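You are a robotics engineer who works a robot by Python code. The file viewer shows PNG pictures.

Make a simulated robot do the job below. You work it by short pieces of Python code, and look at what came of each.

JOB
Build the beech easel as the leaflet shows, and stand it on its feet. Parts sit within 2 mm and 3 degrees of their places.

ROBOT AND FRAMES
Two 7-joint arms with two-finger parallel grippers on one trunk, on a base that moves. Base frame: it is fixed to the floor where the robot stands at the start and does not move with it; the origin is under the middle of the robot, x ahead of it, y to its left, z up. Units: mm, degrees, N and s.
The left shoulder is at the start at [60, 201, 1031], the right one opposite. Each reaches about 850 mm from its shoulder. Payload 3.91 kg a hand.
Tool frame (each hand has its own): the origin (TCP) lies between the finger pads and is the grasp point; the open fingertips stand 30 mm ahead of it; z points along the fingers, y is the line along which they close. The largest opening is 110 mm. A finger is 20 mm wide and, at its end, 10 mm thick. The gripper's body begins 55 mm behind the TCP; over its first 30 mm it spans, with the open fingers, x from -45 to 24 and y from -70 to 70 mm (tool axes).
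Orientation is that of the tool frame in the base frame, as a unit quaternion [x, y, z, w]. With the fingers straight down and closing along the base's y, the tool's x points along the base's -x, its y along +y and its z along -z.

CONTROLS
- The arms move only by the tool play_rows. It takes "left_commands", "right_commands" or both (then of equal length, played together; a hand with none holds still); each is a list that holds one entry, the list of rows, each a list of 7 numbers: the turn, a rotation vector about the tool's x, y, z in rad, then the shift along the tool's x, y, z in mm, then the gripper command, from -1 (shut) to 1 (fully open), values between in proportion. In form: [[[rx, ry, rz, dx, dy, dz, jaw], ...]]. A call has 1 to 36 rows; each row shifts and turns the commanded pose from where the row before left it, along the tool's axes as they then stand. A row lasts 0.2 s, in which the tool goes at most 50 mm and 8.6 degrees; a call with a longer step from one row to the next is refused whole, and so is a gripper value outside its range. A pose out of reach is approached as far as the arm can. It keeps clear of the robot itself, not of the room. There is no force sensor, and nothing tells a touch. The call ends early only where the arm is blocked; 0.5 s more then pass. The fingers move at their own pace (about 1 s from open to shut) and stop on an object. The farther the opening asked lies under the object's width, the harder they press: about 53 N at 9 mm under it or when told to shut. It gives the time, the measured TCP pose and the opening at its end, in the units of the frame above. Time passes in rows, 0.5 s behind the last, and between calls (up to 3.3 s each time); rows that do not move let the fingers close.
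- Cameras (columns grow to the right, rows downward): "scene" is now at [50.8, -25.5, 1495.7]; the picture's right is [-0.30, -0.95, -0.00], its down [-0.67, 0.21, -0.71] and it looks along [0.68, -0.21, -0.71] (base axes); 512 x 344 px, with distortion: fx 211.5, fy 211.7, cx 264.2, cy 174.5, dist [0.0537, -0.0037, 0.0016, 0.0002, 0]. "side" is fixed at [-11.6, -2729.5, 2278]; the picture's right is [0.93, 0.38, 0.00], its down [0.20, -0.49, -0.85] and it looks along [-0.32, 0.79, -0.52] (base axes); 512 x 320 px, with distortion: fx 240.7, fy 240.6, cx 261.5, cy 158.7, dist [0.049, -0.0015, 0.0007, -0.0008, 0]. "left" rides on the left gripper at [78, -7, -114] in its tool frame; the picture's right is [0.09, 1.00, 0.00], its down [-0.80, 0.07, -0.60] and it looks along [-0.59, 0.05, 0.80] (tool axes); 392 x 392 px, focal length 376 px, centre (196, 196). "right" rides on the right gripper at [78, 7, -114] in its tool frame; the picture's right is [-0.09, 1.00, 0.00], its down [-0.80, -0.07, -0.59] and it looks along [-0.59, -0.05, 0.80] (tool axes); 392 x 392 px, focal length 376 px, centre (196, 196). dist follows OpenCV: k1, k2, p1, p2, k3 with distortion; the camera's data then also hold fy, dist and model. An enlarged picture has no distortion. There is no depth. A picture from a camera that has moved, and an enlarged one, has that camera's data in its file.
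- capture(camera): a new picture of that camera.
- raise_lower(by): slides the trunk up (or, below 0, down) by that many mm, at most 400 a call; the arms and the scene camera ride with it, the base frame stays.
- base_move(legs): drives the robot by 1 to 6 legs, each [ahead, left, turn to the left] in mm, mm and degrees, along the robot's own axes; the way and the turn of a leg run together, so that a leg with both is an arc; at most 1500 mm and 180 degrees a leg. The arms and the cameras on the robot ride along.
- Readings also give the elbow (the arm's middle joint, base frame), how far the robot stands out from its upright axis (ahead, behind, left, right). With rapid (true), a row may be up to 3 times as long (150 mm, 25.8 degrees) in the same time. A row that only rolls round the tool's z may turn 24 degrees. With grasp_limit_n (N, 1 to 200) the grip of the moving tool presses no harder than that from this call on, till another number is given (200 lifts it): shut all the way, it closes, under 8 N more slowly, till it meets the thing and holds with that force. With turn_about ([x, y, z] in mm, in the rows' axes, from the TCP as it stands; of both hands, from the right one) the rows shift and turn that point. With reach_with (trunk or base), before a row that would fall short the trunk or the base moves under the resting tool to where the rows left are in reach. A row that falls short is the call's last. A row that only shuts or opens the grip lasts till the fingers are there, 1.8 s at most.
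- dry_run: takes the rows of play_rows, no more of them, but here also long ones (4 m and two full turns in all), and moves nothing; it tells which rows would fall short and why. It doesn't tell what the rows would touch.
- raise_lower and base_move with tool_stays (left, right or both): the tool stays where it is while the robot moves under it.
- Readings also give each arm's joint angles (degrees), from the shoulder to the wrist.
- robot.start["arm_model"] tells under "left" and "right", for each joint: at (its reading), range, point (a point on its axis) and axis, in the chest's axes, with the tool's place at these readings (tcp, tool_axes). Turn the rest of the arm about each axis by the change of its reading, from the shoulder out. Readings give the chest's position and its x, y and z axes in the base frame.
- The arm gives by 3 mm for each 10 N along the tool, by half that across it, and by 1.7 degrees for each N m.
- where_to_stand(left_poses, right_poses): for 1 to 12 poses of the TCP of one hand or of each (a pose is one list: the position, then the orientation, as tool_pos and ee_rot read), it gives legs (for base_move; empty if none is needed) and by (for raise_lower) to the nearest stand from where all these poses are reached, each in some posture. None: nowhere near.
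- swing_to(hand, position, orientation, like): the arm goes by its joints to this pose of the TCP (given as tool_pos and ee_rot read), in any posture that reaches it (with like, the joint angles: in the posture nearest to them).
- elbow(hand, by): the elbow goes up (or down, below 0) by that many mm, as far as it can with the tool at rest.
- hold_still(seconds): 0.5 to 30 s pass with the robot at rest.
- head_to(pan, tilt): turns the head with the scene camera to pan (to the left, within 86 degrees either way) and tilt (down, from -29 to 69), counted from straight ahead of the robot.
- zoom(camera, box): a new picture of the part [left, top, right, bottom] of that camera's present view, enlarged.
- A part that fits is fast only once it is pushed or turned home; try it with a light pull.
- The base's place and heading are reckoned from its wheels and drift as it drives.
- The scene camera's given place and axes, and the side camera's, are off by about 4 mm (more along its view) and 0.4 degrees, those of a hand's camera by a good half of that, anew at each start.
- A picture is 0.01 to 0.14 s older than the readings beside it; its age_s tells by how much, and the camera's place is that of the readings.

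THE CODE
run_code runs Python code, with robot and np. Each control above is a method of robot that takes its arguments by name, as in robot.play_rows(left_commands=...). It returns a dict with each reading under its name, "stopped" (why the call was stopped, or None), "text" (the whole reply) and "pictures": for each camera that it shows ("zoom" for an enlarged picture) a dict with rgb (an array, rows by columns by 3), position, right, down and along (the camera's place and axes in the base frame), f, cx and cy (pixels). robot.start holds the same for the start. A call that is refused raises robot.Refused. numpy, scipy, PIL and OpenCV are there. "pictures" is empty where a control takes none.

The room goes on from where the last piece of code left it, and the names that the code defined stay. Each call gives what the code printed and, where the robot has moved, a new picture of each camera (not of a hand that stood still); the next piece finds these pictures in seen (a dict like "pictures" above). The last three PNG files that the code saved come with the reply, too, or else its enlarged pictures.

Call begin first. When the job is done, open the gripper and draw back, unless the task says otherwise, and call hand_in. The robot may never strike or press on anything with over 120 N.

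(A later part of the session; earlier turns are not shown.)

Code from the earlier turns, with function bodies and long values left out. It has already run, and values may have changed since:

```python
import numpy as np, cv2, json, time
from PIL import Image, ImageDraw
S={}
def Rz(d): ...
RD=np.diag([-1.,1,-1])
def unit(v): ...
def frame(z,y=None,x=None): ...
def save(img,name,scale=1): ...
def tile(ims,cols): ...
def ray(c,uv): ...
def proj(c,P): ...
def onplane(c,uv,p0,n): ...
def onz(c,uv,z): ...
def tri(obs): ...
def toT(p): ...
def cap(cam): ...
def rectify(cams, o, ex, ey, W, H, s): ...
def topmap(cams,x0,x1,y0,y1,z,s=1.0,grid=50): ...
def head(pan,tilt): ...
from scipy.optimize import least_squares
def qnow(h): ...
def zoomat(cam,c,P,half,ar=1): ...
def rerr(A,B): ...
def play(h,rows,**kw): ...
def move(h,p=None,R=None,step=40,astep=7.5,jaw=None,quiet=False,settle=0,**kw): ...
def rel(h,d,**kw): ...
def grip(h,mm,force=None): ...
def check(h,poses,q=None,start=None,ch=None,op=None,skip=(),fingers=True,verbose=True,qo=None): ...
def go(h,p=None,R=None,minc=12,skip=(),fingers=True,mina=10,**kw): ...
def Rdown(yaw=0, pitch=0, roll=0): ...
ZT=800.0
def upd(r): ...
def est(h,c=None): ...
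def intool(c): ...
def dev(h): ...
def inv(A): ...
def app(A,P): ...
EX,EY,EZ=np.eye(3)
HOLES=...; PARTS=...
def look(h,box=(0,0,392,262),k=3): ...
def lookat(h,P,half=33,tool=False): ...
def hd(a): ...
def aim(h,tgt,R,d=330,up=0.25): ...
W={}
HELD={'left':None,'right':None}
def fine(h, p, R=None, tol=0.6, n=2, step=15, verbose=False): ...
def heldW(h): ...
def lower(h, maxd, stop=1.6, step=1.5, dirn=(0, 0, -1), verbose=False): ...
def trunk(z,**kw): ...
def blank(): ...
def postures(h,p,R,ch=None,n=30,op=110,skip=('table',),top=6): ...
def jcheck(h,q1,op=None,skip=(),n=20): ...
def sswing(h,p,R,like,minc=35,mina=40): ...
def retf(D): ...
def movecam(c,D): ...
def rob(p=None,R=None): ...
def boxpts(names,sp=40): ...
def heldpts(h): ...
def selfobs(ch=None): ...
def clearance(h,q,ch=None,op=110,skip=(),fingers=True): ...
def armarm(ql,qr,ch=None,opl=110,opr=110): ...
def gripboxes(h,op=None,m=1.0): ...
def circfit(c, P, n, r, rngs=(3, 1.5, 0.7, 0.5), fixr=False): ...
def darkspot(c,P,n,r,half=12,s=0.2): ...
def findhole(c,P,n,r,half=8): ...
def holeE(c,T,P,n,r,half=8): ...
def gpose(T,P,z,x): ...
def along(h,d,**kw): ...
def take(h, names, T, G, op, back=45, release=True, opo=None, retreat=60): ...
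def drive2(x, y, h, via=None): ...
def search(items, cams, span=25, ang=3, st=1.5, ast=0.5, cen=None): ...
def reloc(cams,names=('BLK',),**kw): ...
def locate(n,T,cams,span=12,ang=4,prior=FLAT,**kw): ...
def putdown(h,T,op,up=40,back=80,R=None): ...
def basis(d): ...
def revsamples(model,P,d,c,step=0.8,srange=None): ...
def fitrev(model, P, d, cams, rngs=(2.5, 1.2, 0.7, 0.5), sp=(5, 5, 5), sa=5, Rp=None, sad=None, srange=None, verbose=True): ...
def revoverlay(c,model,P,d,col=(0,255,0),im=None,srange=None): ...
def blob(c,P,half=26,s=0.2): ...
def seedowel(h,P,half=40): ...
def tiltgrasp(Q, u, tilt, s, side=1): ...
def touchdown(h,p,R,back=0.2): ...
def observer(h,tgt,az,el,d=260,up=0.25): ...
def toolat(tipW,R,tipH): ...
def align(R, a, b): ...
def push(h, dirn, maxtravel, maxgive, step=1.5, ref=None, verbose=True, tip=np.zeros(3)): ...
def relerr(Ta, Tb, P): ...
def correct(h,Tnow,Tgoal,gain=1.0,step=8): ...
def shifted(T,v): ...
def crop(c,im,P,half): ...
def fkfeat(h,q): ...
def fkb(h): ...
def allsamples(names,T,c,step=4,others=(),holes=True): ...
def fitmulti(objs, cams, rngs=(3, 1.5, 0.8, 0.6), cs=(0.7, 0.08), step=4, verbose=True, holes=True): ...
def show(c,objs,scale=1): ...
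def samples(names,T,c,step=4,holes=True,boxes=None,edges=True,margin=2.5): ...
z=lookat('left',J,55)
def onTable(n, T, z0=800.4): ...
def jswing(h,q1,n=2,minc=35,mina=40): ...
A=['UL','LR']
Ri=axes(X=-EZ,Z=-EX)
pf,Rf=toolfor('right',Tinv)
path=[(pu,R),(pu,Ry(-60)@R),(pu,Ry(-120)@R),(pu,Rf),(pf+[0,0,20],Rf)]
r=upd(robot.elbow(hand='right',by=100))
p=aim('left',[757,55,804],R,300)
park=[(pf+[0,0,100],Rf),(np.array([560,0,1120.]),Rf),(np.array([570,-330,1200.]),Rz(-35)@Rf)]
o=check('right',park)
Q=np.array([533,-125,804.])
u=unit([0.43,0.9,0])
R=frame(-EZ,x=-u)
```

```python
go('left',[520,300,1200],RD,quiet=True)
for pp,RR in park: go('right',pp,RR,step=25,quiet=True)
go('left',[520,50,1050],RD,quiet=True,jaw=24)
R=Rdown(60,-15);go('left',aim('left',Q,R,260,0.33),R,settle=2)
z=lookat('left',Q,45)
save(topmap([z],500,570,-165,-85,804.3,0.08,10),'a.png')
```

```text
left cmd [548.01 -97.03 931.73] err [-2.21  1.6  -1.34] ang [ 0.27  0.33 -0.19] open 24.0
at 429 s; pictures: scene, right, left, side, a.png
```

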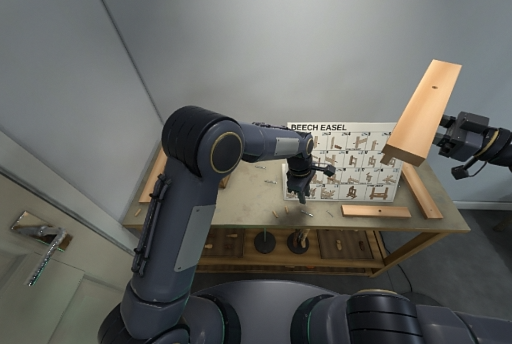

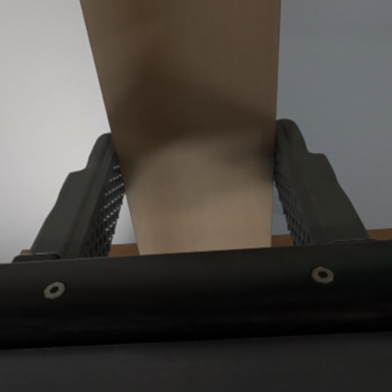

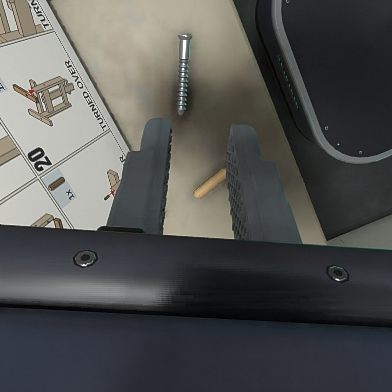

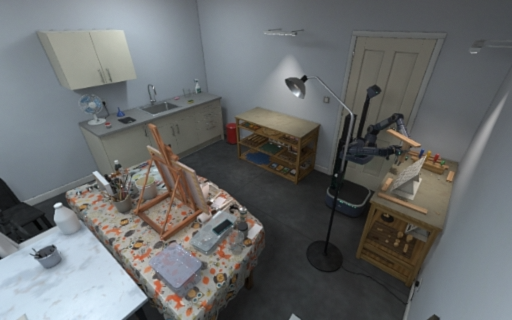

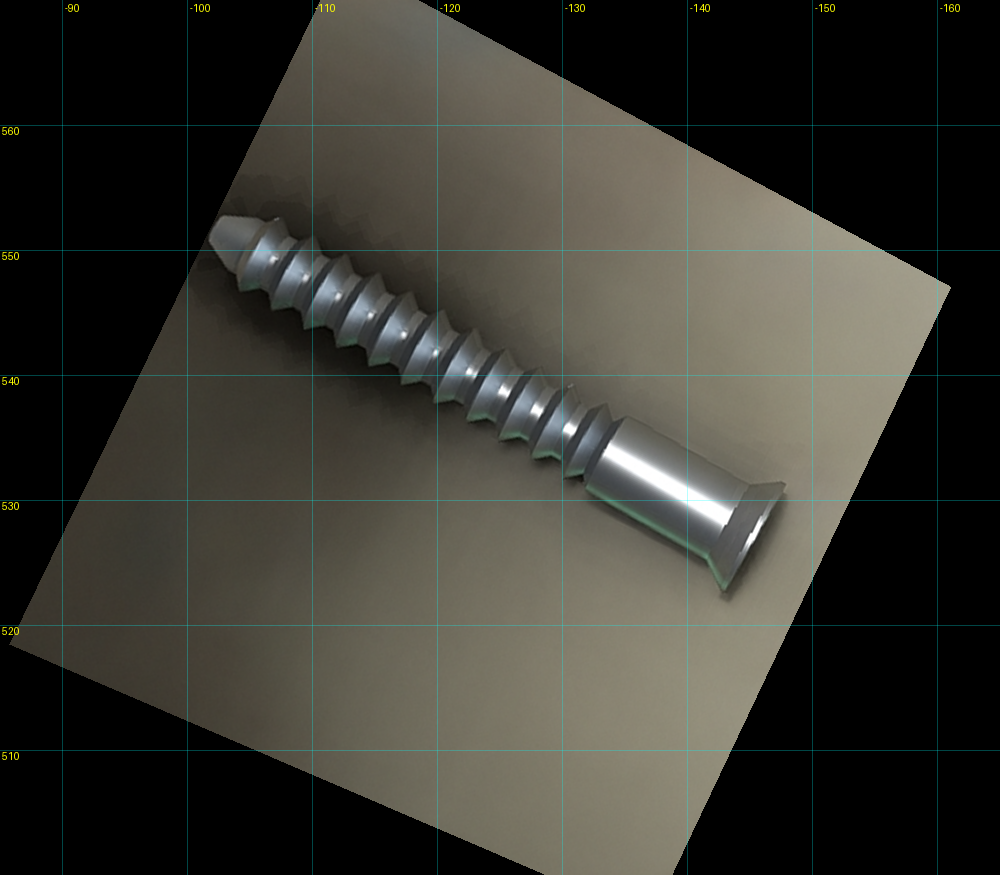

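```python
lib29=r'''
SCREW=[([(0,4.85),(0.4,4.85),(2.5,3.3)],(2,)),([(2.6,3.3),(13.3,3.3)],(0,1)),([(15,2.85),(45,2.85)],(0,1)),([(46.5,2.5),(50,1.15)],(0,))]
def seescrew(h,Hd,u,model=None,z0=805.2,dz=-0.035,half=55,L=50):
    model=model or SCREW;Hd=np.array([Hd[0],Hd[1],z0]);u=unit([u[0],u[1],0]);u=unit(u+[0,0,dz])
    z=lookat(h,Hd+u*L/2,half);P,d=fitrev(model,Hd,u,[z],sp=(3,3,0.2),sad=(EZ,0.2));return P,d,z
def closeon(h):
    grip(h,0,force=7);grip(h,0,force=200);play(h,[[0,0,0,0,0,0,-1]]*2);return S[h+'_opening']
def inhand(h,P,d):
    Ti=inv(est(h));a=app(Ti,P);b=Ti[1]@d;a[1]=0;b[1]=0;return a,unit(b)
'''
open('/workdir/lib29.py','w').write(lib29);exec(lib29)
Hs,ds,z=seescrew('left',[526.9,-145.5],[24.9,43.3]);print(Hs,ds)
u=unit(ds*[1,1,0]);R=frame(-EZ,x=-u);p=Hs+u*14;p[2]=ZT+30.4
go('left',p+[0,0,50],R,quiet=True);touchdown('left',p,R)
print(closeon('left'));Sh,sd=inhand('left',Hs,ds);print(Sh,sd)
rel('left',[0,0,15],step=5,quiet=True);rel('left',[0,0,80],step=20,quiet=True)
z2=lookat('left',Sh+sd*20,70,tool=True);T=z2['tool']
save(tile([revoverlay(z,SCREW,Hs,ds),revoverlay(z2,SCREW,app(T,Sh),T[1]@sd)],2),'a.png',1.5)
```

```text
fitrev d [-0.09  0.22 -0.09  0.06 -0.06] sd [0.06 0.04 0.17 0.19 0.14] n 162 med 0.17 inl 0.67
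[ 526.81 -145.28  805.11] [ 0.5   0.87 -0.04]
touch: travel 4 give 2.25 z-plan -0.43
xy err [-1.22  0.86 -0.58]
left opening 5.6
left opening 5.6
5.6
[13.49  0.   25.13] [-1.    0.    0.03]
at 441 s; pictures: scene, left, side, a.png
```

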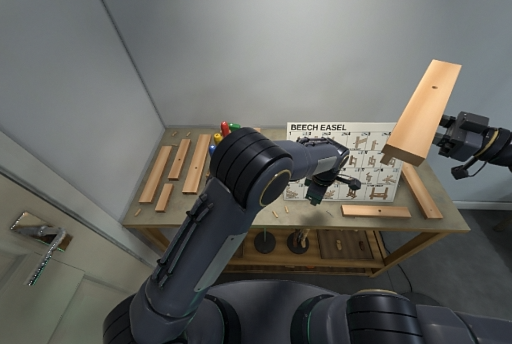

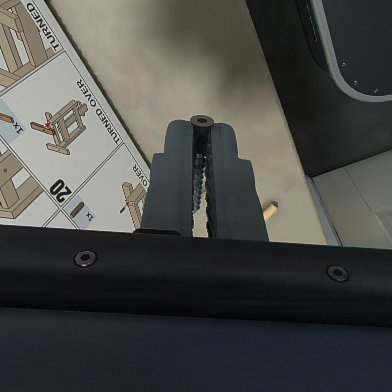

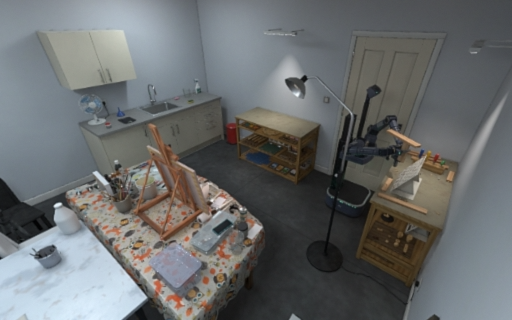

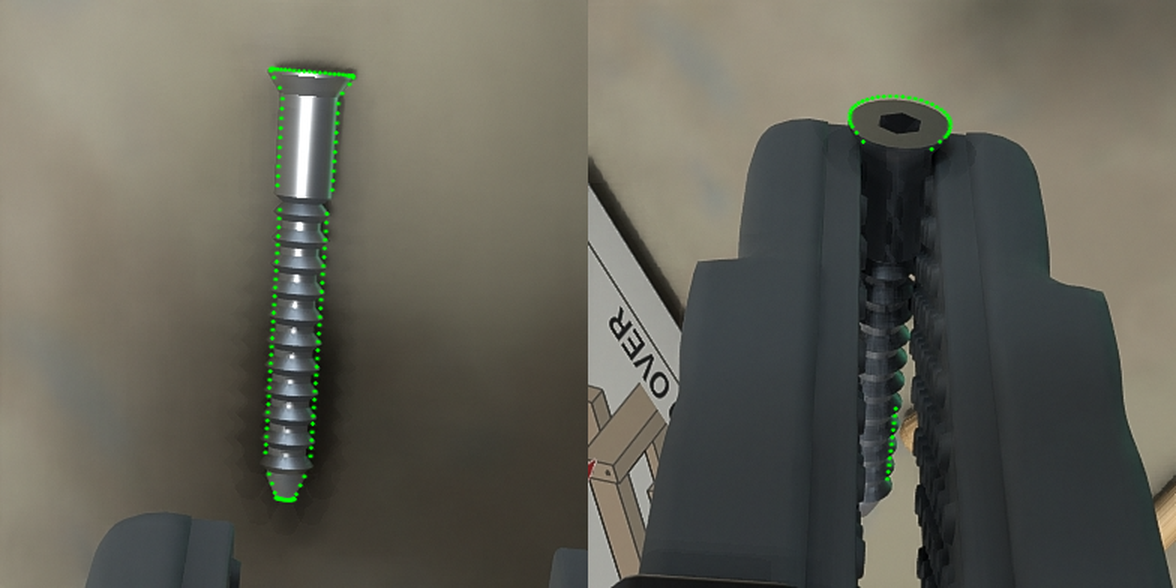

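```python
go('left',[520,60,1080],RD,quiet=True)
Rh=align(frame([0,-1,0],x=EZ),sd,-EZ)
go('left',[500,250,1180],RD,quiet=True)
for pp,RR in park[1::-1]: go('right',pp,RR,step=25,quiet=True)
go('right',pf+[0,0,20],Rf,step=15,quiet=True);print(qnow('right'))
fine('right',pf+[0,0,2.5],Rf);print(lower('right',9,stop=2.0,step=1),dev('right'))
W['A']=heldW('right');H=app(W['A'],(-120,0,125));tipH=Sh+50*sd
p,_=toolat(H+[0,55,12],Rh,tipH)
go('left',p+[0,0,70],Rh,quiet=True);go('left',p,Rh,settle=2);print(qnow('left'),toT(S['left_elbow']))
c=look('left');(T,),cc=fitmulti([(A,W['A'],[1.5,1.5,.4,.5,.5,.7])],[c]);z=lookat('left',H,33);h1=findhole(z,app(T,(-120,0,125)),EZ,5.35)
print(H,app(T,(-120,0,125)),h1,rerr(T[1],Ri))
save(tile([show(cc[0],[(A,T)],0.5),z['rgb']],2),'a.png',1.3)
```

```text
[ 46.9  94.4  69.  104.5 -19.2  27.1 -91.5]
(5, np.float64(2.2320491289013944)) (array([-0.7 , -2.38,  1.36]), array([-0.09,  0.06, -0.02]))
left cmd [ 540.5   195.65 1069.66] err [-0.33  0.28  1.19] ang [-0.04  0.11 -0.04] open 5.6
[  4.8  34.6 -23.2 102.7  65.9  99.   35.7] [ 356.51  344.46 1324.6 ]
  obj ['UL', 'LR'] d [-1.34 -0.11  0.44 -0.62 -0.05 -0.2 ] n 154 med 0.07 inl 0.92
  cams [[0.29, 0.02, -1.36, 0.08, -0.03, 0.02]]
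[ 540.5   115.11 1020.37] [ 539.07  116.04 1020.85] (array([ 535.07,  112.84, 1020.85]), 5.35, 0.0) [-0.33 -0.03 -0.19]
at 463 s; pictures: scene, right, left, side, a.png
```

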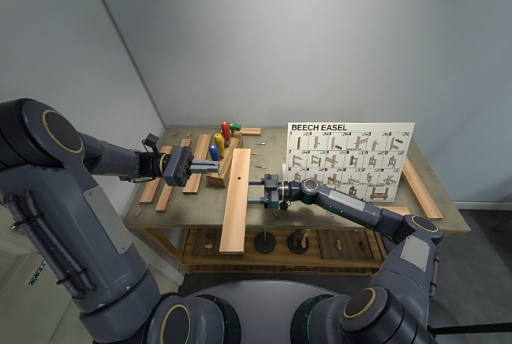

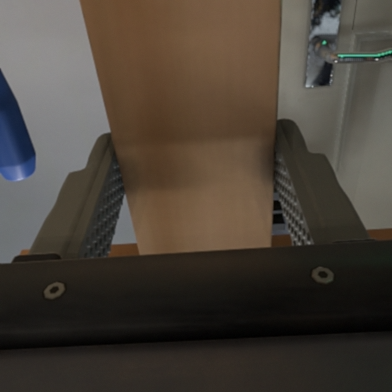

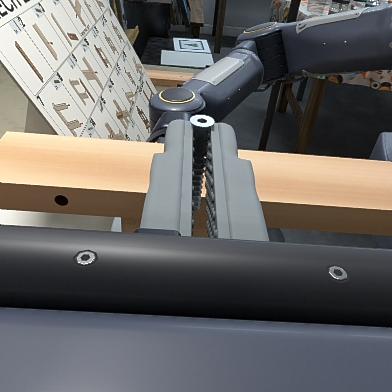

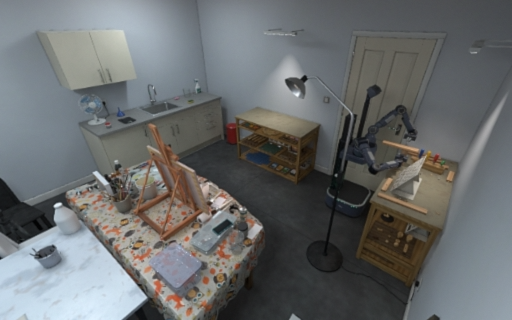

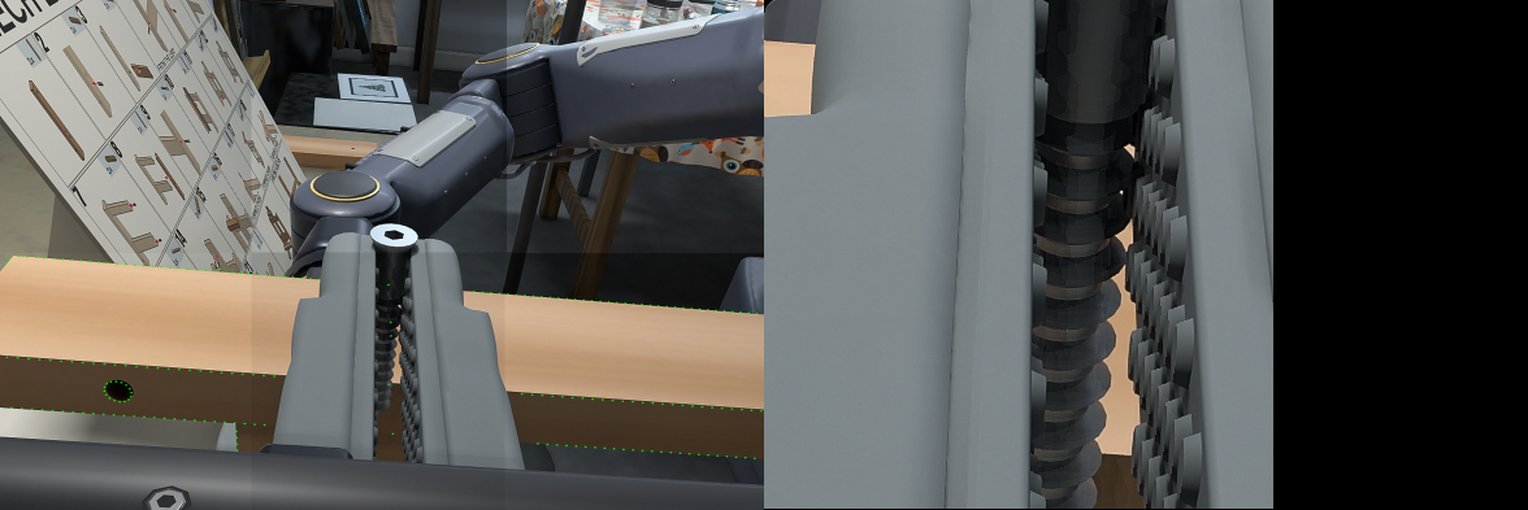

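```python
p,_=toolat(H+[-40,0,10],Rh,tipH);go('left',p,Rh,settle=2,quiet=True)
c2=look('left');(T,),cc=fitmulti([(A,W['A'],[1.5,1.5,.6,.5,.5,.7])],[c,c2]);H=app(T,(-120,0,125));W['A']=T
print(H,findhole(cc[1],H,EZ,5.35),rerr(T[1],Ri))
fine('left',toolat(H+[0,0,4],Rh,tipH)[0],Rh,verbose=True)
head(10,50);cs=cap('scene');zs=zoomat('scene',cs,H+[0,0,20],43,0.67)
save(tile([show(cc[1],[(A,T)],0.5),zs['rgb']],2),'a.png',1.4)
```

```text
obj ['UL', 'LR'] d [-1.44 -0.63  1.05 -0.65 -0.04 -0.15] n 209 med 0.06 inl 0.94
  cams [[0.23, -0.31, -0.87, 0.04, -0.01, 0.03], [0.09, 0.45, -0.56, 0.04, -0.02, -0.01]]
[ 538.98  115.61 1021.45] (array([ 538.96,  115.75, 1021.45]), np.float64(5.251157393884189), 1.0) [-0.36 -0.02 -0.14]
fine err [ 0.64 -0.28  0.69] [-0.01  0.1  -0.04]
at 468 s; pictures: scene, left, side, a.png
```

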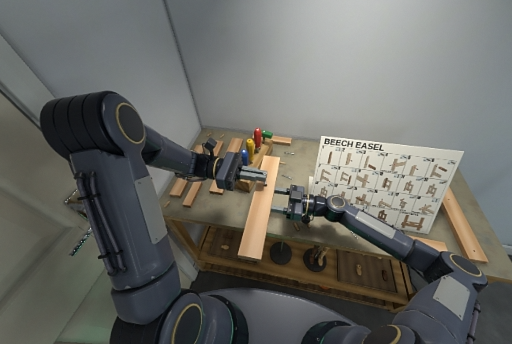

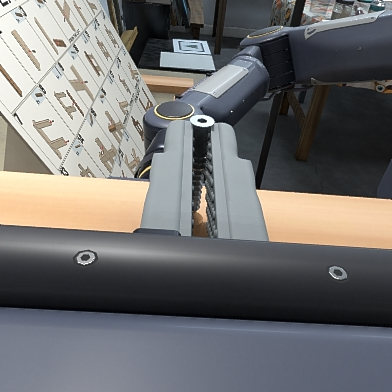

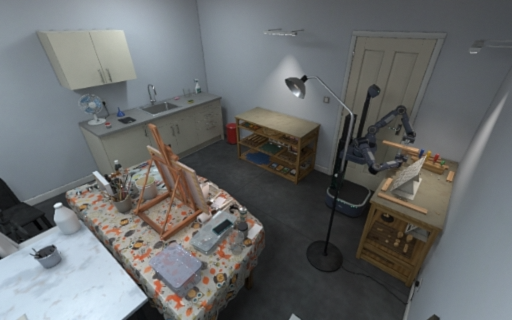

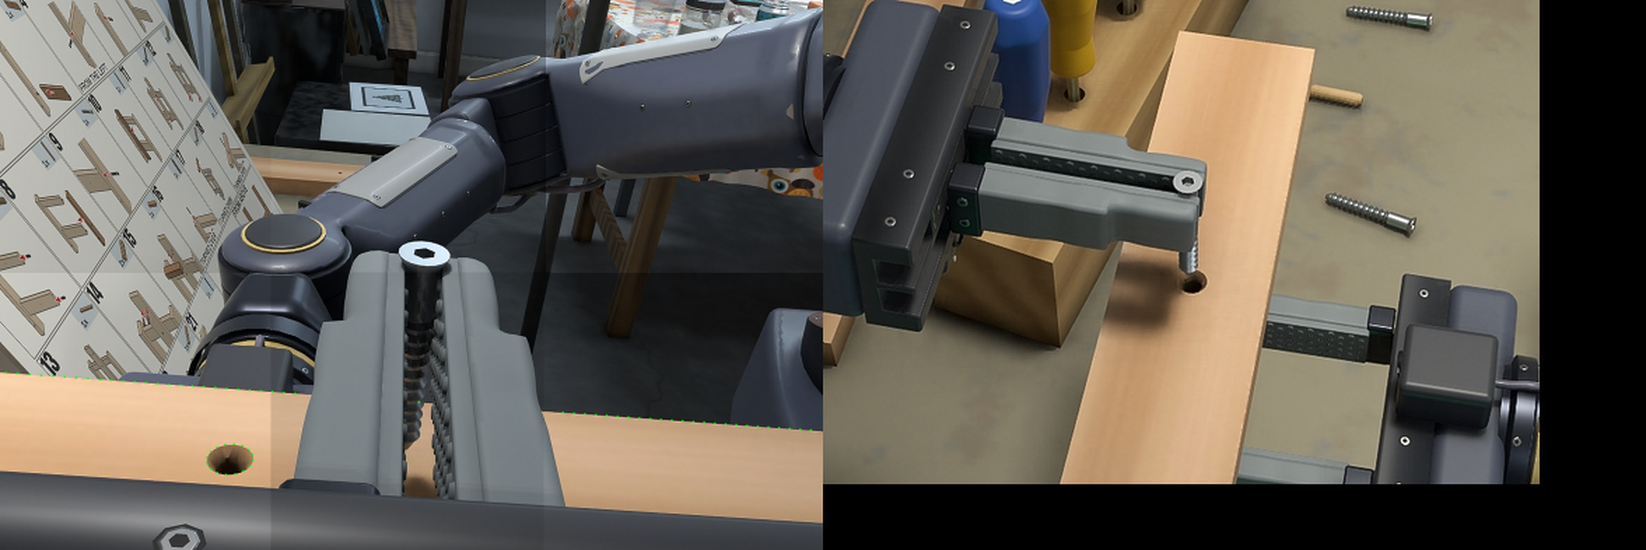

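```python
rel('left',[-0.3,-1.4,0],quiet=True,settle=2)
zs1=zoomat('scene',cs,H+[0,0,20],43,0.67)
a,g=push('left',-EZ,29,3.0,step=2,tip=tipH)
print('tip depth',H-app(est('left'),tipH))
zs2=zoomat('scene',cs,H+[0,0,20],43,0.67)
save(tile([zs1['rgb'][70:270,156:356],zs2['rgb'][70:270,156:356]],2),'a.png',3)
```

```text
cmd/went/give/side/ang: 2.0 2.6 -0.6 0.7 0.5 | 4.0 4.2 -0.2 0.4 0.4 | 6.0 7.1 -1.1 0.6 0.4 | 8.0 8.5 -0.5 0.4 0.4 | 10.0 10.3 -0.3 0.7 0.4 | 12.0 11.7 0.3 0.6 0.3 | 14.0 13.4 0.6 1.1 0.4 | 16.0 15.9 0.1 0.9 0.4 | 18.0 18.2 -0.2 0.3 0.4 | 20.0 20.8 -0.8 0.7 0.4 | 22.0 22.5 -0.5 0.9 0.3 | 24.0 24.1 -0.1 0.6 0.4 | 26.0 26.2 -0.2 0.9 0.4 | 28.0 27.5 0.5 1.4 0.4 | 30.0 28.0 2.0 0.4 0.5 | 32.0 28.2 3.8 1.2 0.9
tip depth [ 0.06  2.38 23.59]
at 478 s; pictures: scene, right, left, side, a.png
```

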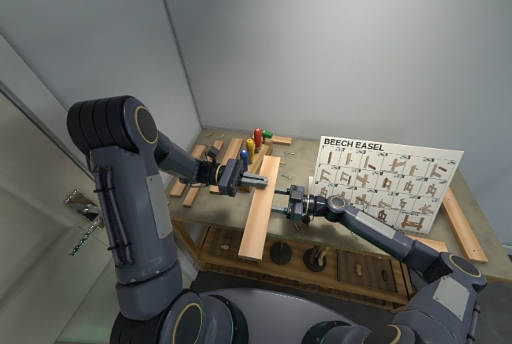

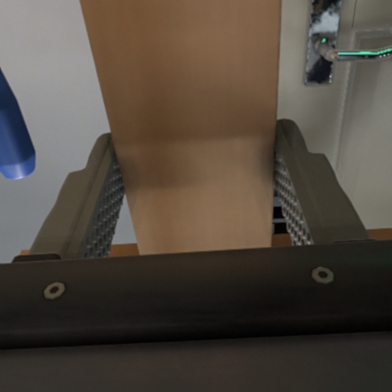

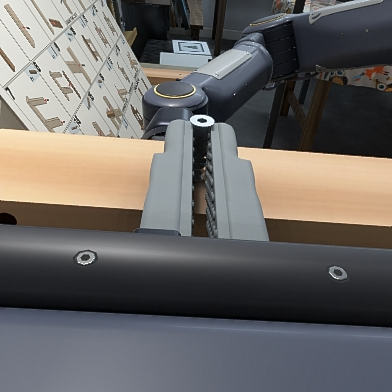

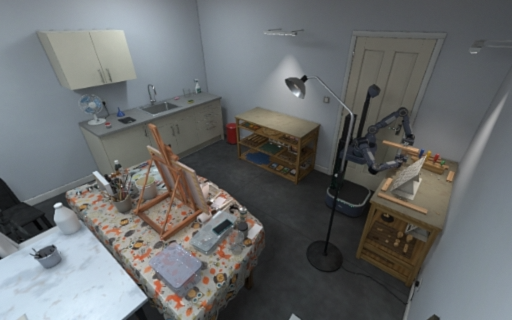

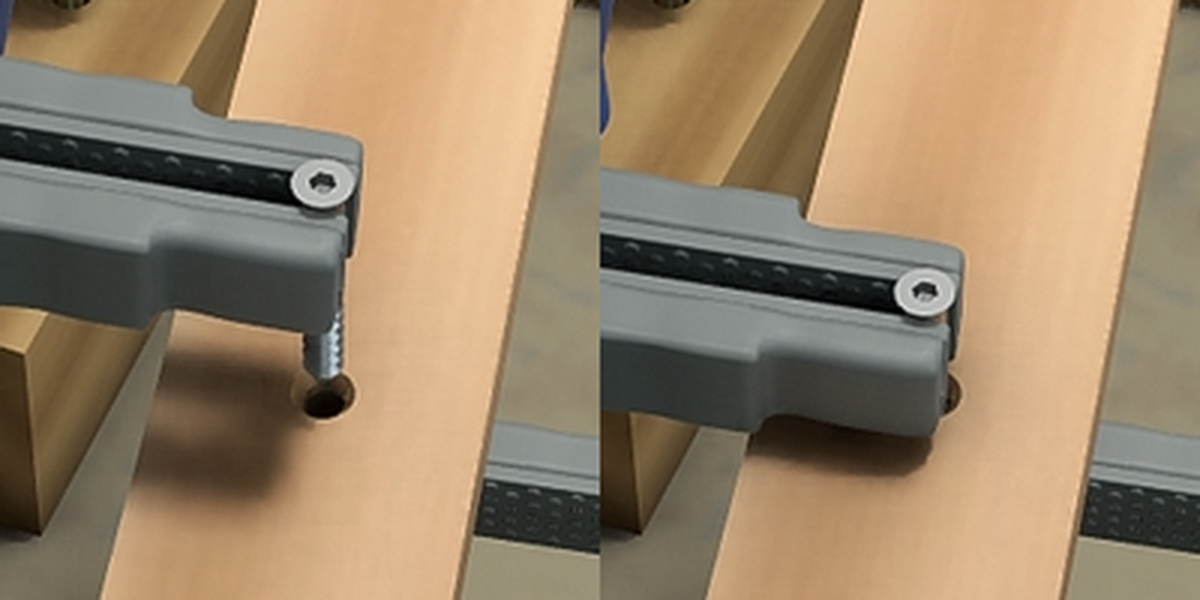

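```python
rel('left',[0,0,3.0],quiet=True,settle=1);grip('left',24);along('left',-50,step=12,quiet=True)
go('left',[500,270,1180],Rdown(30,0),jaw=110,quiet=True)
BT=np.array([692,221,1000.])
V=[]
for az,el,d in ((0,50,330),(-65,45,330)):
    po=observer('left',BT-[0,0,45],az,el,d,0.15)
    o=check('left',[po],verbose=True)
    go('left',*po,settle=2,quiet=True,mina=25);V.append(lookat('left',BT-[0,0,65],110))
save(tile(V,2),'a.png',2)
```

```text
left opening 23.6
chk [ 581.  216. 1111.] ikerr 0.0 clear 117 tools:f arm 59 [-30.  16. -17.  95. -19.  64.  18.]
chk [ 635.  331. 1101.] ikerr 0.0 clear 100 leftwall:71 arm 61 [  2.  24.  -8.  74.   0.  74. -77.]
at 489 s; pictures: scene, right, left, side, a.png
```

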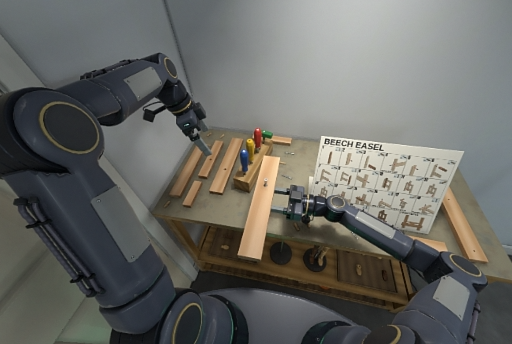

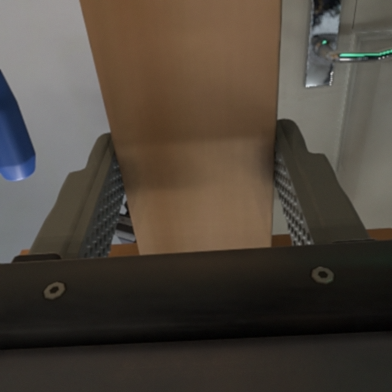

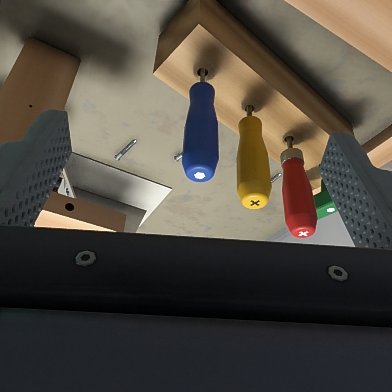

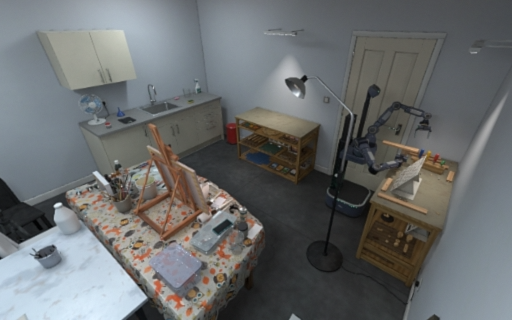

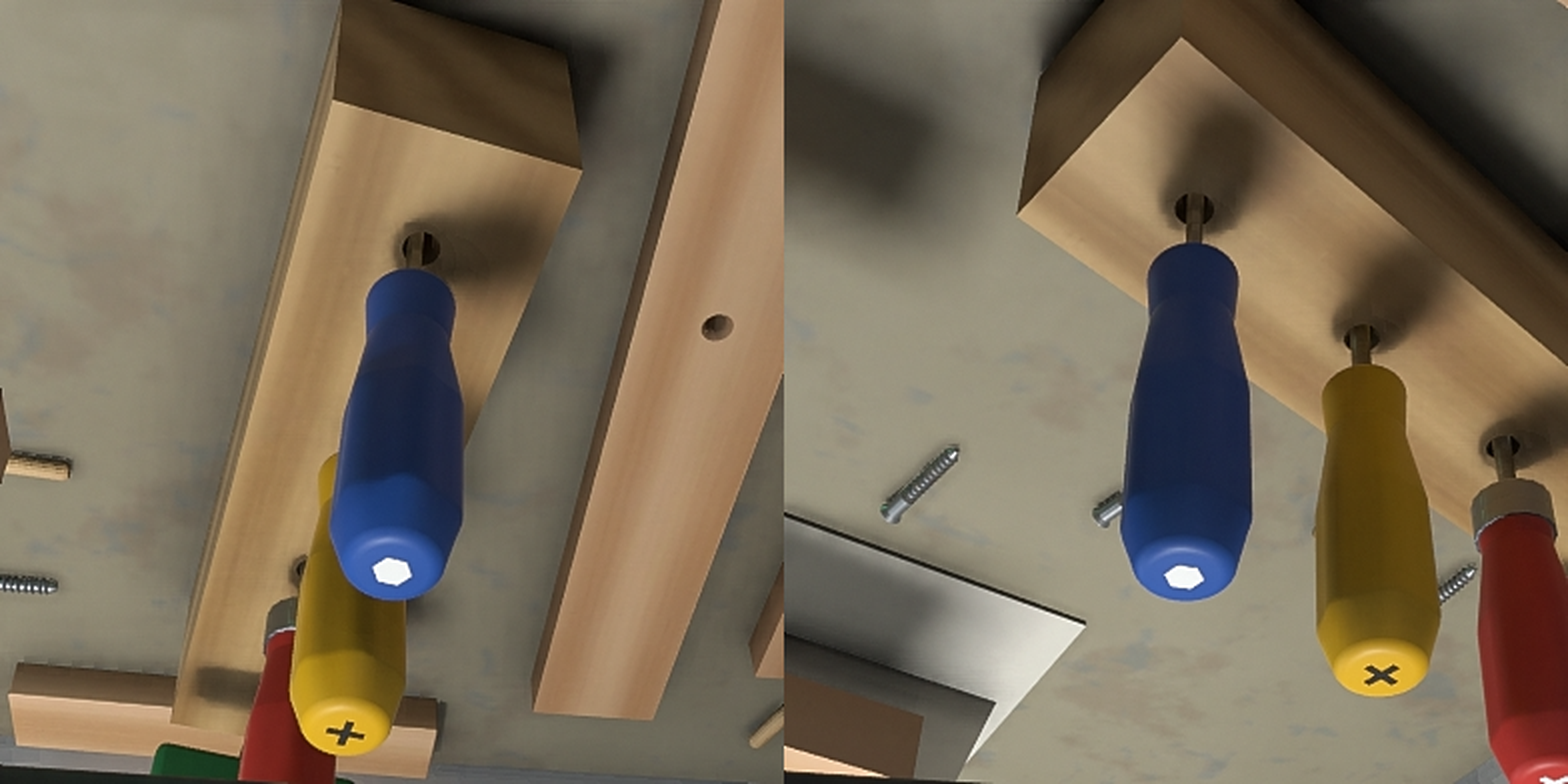

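```python
top,e1=tri([(V[0],np.array([392,571])/2),(V[1],np.array([1184-784,577])/2)])
sh,e2=tri([(V[0],np.array([417,247])/2),(V[1],np.array([1194-784,209])/2)])
print(top,e1,sh,e2,unit(top-sh))
print('yellow',tri([(V[0],np.array([346,733])/2),(V[1],np.array([1381-784,675])/2)]))
ax=unit(sh-top);ims=[]
def profile(c,P,ax,L=140,w=25,s=0.2,s0=-15):
    sd_=unit(np.cross(ax,P-c['position']));im=Image.fromarray(rectify([c],P+ax*s0-sd_*w,sd_,ax,int(2*w/s),int((L-s0)/s),s));d=ImageDraw.Draw(im,'RGBA')
    for t in range(-10,L,10): d.line([(0,(t-s0)/s),(im.width,(t-s0)/s)],fill=(255,255,0,70));d.text((0,(t-s0)/s),str(t))
    for t in range(-w,w+1,5): d.line([((t+w)/s,0),((t+w)/s,im.height)],fill=(255,255,0,120 if t==0 else 50))
    return np.array(im)
tm=topmap([V[0]],top[0]-20,top[0]+20,top[1]-20,top[1]+20,top[2],0.1,0)
save(tile([profile(V[0],top,ax),profile(V[1],top,ax),tm],3),'a.png')
```

```text
[695.51 222.51 994.91] [0.24 0.24] [692.38 227.29 867.06] [0.46 0.46] [ 0.02 -0.04  1.  ]
yellow (array([755.68, 215.45, 995.03]), array([0.21, 0.21]))
at 489 s; pictures: a.png
```

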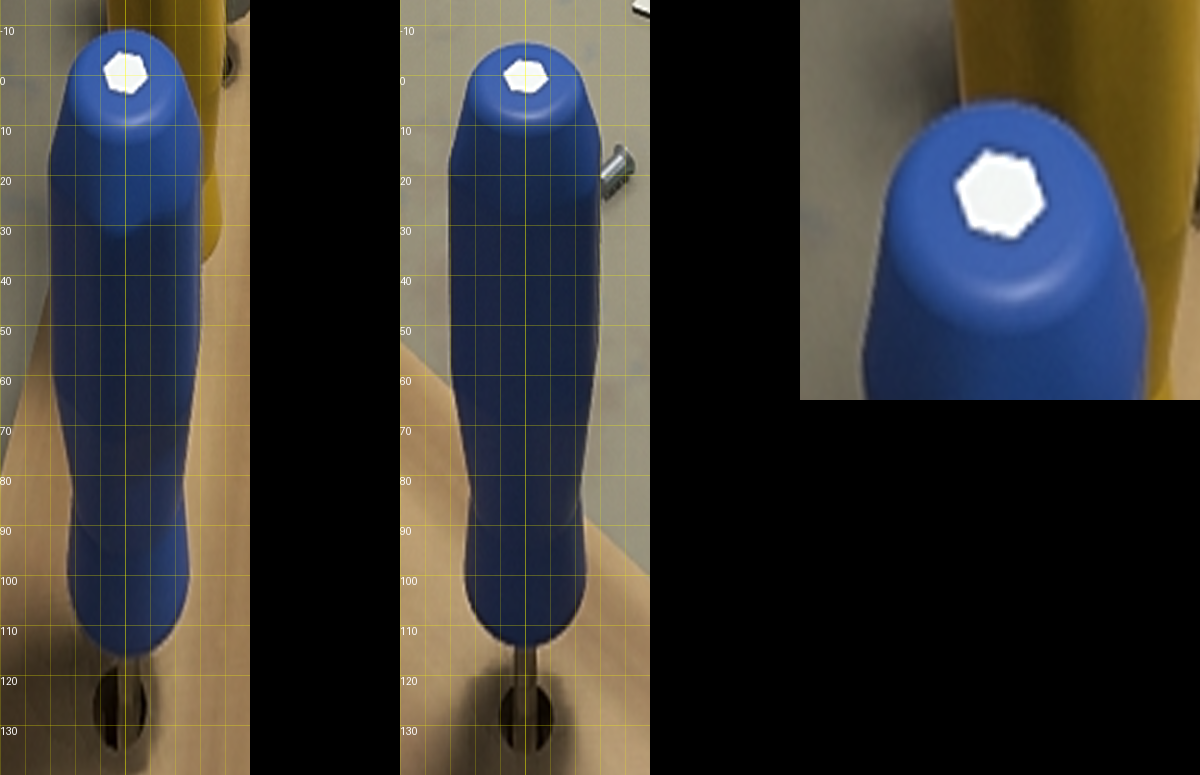

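```python
BLUE={'top':top,'ax':ax}
Rg=frame(ax,y=hd(85));pg=top+ax*30
go('left',pg-ax*110,Rg,jaw=52,quiet=True)
fine('left',pg-ax*70,Rg,verbose=True)
z=lookat('left',top,60);T=z['tool'];print('top in tool',app(inv(T),onz(z,proj(z,top),top[2])))
im=z['rgb'].copy();cv2.circle(im,tuple(proj(z,top).astype(int).tolist()),3,(255,0,0),-1)
along('left',70,step=12,settle=1,quiet=True)
print(closeon('left'),dev('left'))
BLUE['grasp']=est('left')
along('left',-20,step=6,quiet=True);print(dev('left'))
along('left',-70,step=12,quiet=True);print(dev('left'))
z2=lookat('left',[0,0,130],75,tool=True)
save(tile([im,z2['rgb']],2),'a.png',1.6)
```

```text
fine err [-0.13  0.32  0.12] [-0.08  0.04 -0.11]
top in tool [ 0.25 -0.59 39.89]
left opening 28.7
left opening 28.0
27.7 (array([-0.67, -0.5 ,  0.4 ]), array([ 0.12,  0.3 , -0.22]))
(array([0.25, 0.03, 0.24]), array([ 0.13,  0.23, -0.31]))
(array([0.58, 1.36, 0.61]), array([ 0.15,  0.25, -0.26]))
at 502 s; pictures: scene, left, side, a.png
```

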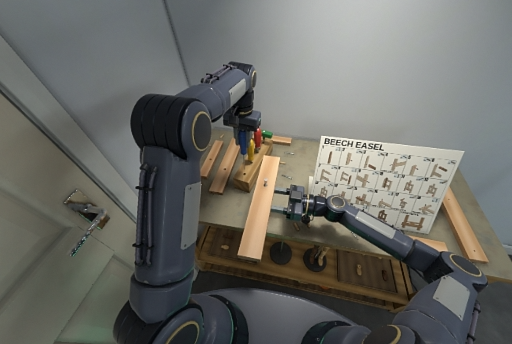

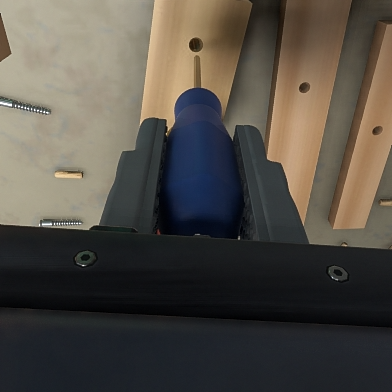

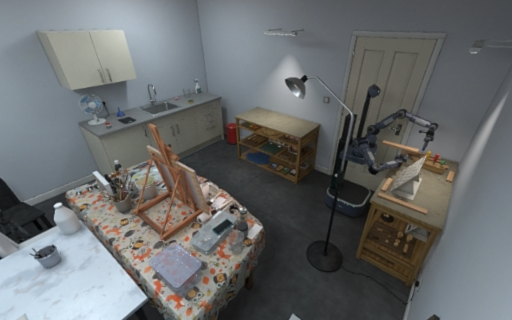

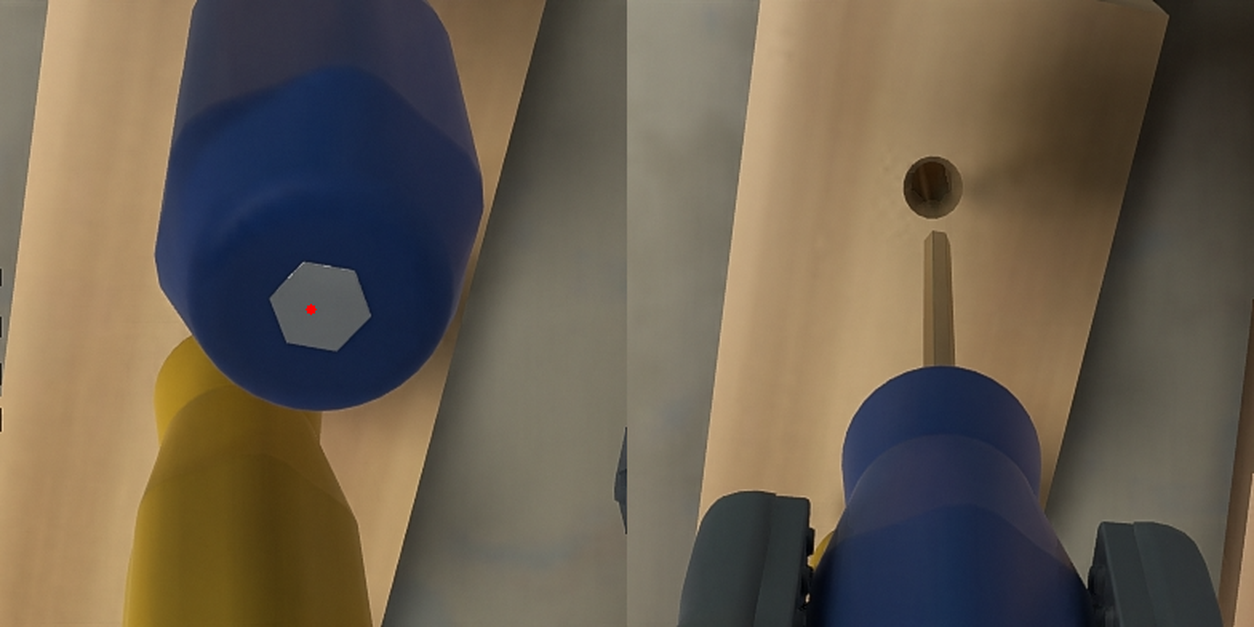

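```python
zt=intool(z2);print('tip if x=0',onplane(zt,np.array([937-627,234])/1.6,[0,0,0],EX))
PARTS['DRV']=[[-3,-3,60],[3,3,160]];HOLES['DRV']=[];HELD['left']=('DRV',(np.zeros(3),np.eye(3)))
go('left',[680,222,1270],Rdown(-5),step=25,quiet=True)
go('left',[500,190,1250],Rdown(0),step=25,quiet=True);print(qnow('left'))
head(20,42);cs=cap('scene');ZS=[]
for yaw in (-90,0,90):
    go('left',None,Rdown(yaw),settle=2,quiet=True)
    z=zoomat('scene',cs,app(est('left'),[0,0,95]),50,0.67);z['T']=est('left');ZS.append(z);print(qnow('left'))
save(tile([z['rgb'][:,156:356] for z in ZS],3),'a.png',2.5)
```

```text
tip if x=0 [  0.    -0.48 158.48]
Traceback (most recent call last):
  File "code77", line 4, in <module>
    go('left',[680,222,1270],Rdown(-5),step=25,quiet=True)
    ~~^^^^^^^^^^^^^^^^^^^^^^^^^^^^^^^^^^^^^^^^^^^^^^^^^^^^
Halt: go left to [ 680.  222. 1270.] refused: ikerr 14.5 clear (-16.92128576983006, 'tools:held') arm 64 q [-25.  43. -30.  26.   0. 112.  -4.]
at 502 s; pictures: none, as the robot has not moved
```

```python
go('left',[590,250,1090],Rdown(-5),step=20,quiet=True,skip=('tools',))
go('left',[510,230,1250],Rdown(0),step=25,quiet=True)
go('left',[500,190,1250],Rdown(0),step=25,quiet=True);print(qnow('left'))
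head(20,42);cs=cap('scene');ZS=[]
for yaw in (-90,0,90):
    go('left',None,Rdown(yaw),settle=2,quiet=True)
    z=zoomat('scene',cs,app(est('left'),[0,0,95]),50,0.67);z['T']=est('left');ZS.append(z);print(qnow('left'))
save(tile([z['rgb'][:,156:356] for z in ZS],3),'a.png',2.5)
```

```text
[-44.8  11.  -20.1  76.9 -14.9 101.   21.7]
[-36.1  10.4  -9.5  77.1 -16.7 101.3 -66.6]
[-44.7  11.1 -20.6  76.9 -14.5 101.   21.3]
[-54.3  11.9 -32.4  76.9 -12.4 100.5 109.6]
at 517 s; pictures: scene, left, side, a.png
```

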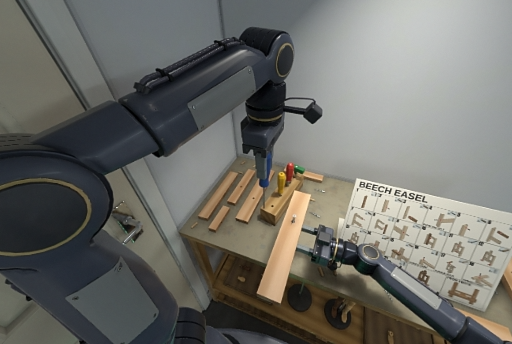

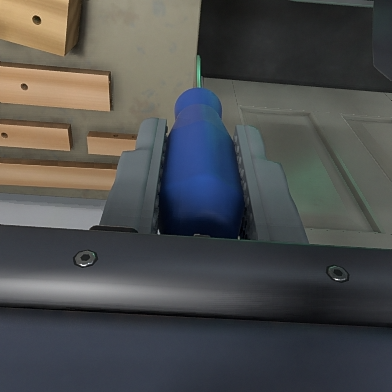

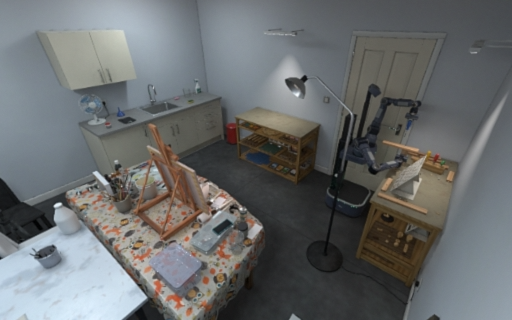

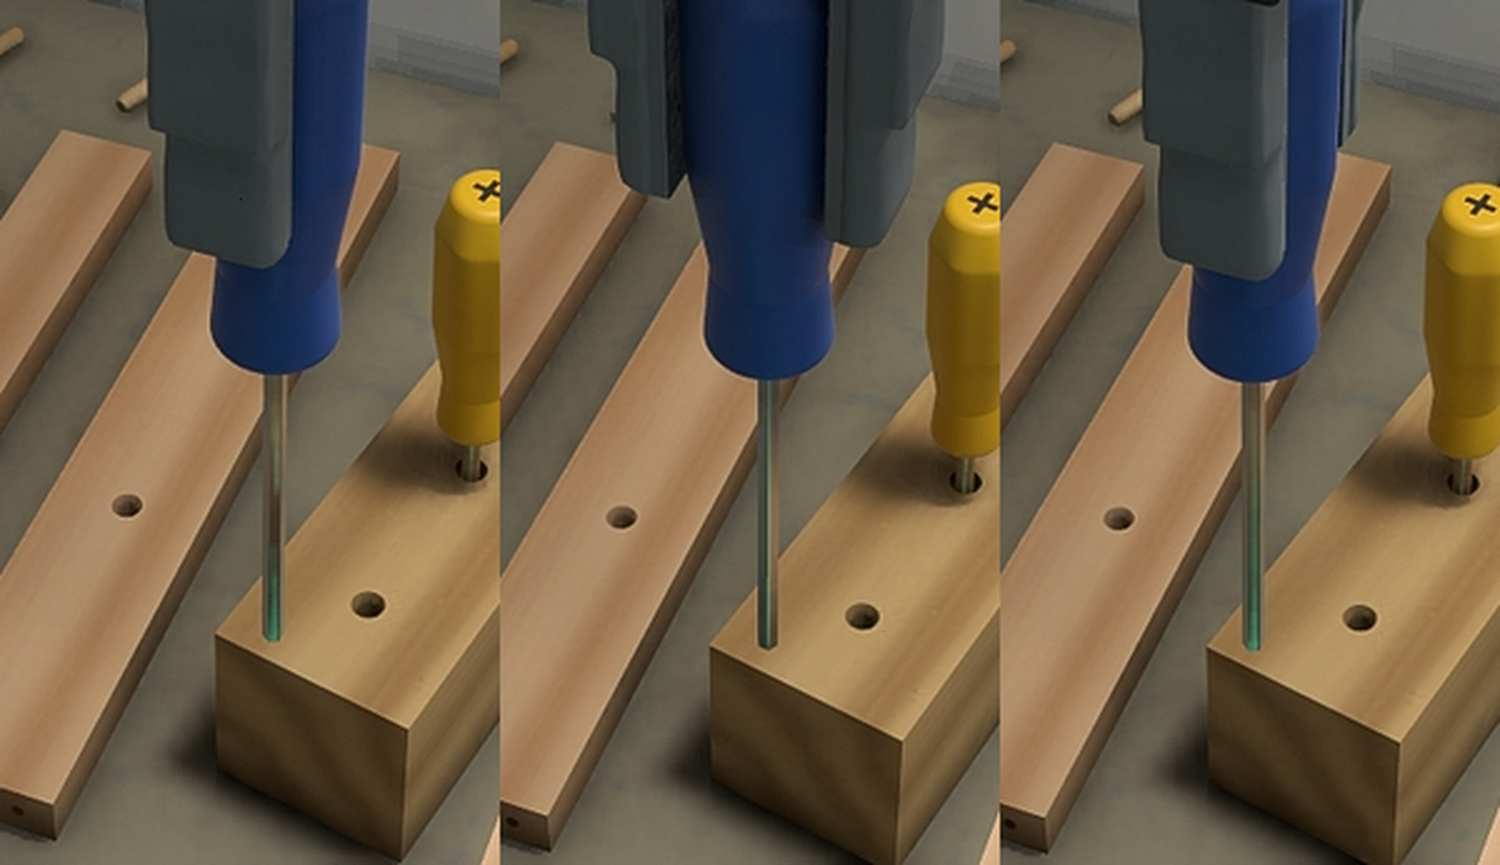

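```python
px=[np.array(a)/2.5+[156,0] for a in ((272,638),(267,644),(253,647))]
o_,d_=ray(zt,np.array([937-627,236])/1.6)
def f(x):
    r=[(proj(z,app(z['T'],x[:3])+x[3:])-u)*0.45/0.4 for z,u in zip(ZS,px)]
    v=x[:3]-o_;return np.r_[np.ravel(r),(v-d_*(v@d_))/0.15,x[3:]/6]
so=least_squares(f,[0,0,158,0,0,0]);print(so.x,so.fun.round(1),np.sqrt(np.diag(np.linalg.inv(so.jac.T@so.jac))))
TIP=so.x[:3].copy()
go('left',None,Rdown(0),quiet=True)
HD=H+[0,0,26.5]
go('left',HD+[0,0,12]-Rdown(0)@TIP,Rdown(0),settle=2,mina=25);print(qnow('left'))
z=lookat('left',HD,33);hc=circfit(z,HD,EZ,4.85,(3,1.5,.7,.5));print(hc)
save(tile([z,topmap([z],hc[0][0]-8,hc[0][0]+8,hc[0][1]-8,hc[0][1]+8,HD[2],16/392,0)],2),'a.png',1.5)
```

```text
[ -1.76  -0.16 163.49   3.52  -1.36   1.39] [-0.6  2.7 -0.5 -1.1  1.1 -1.5  0.1  0.9 -0.   0.6 -0.2  0.2] [0.31 0.14 1.19 3.58 1.39 4.67]
left cmd [ 537.22  115.78 1223.44] err [ 1.23 -0.97  0.19] ang [ 0.08  0.16 -0.1 ] open 27.7
[-47.2  22.6 -21.   71.8  -9.9  96.3  25.9]
(array([ 539.12,  114.68, 1047.95]), np.float64(3.498614482710752), 0.5)
at 521 s; pictures: scene, left, side, a.png
```

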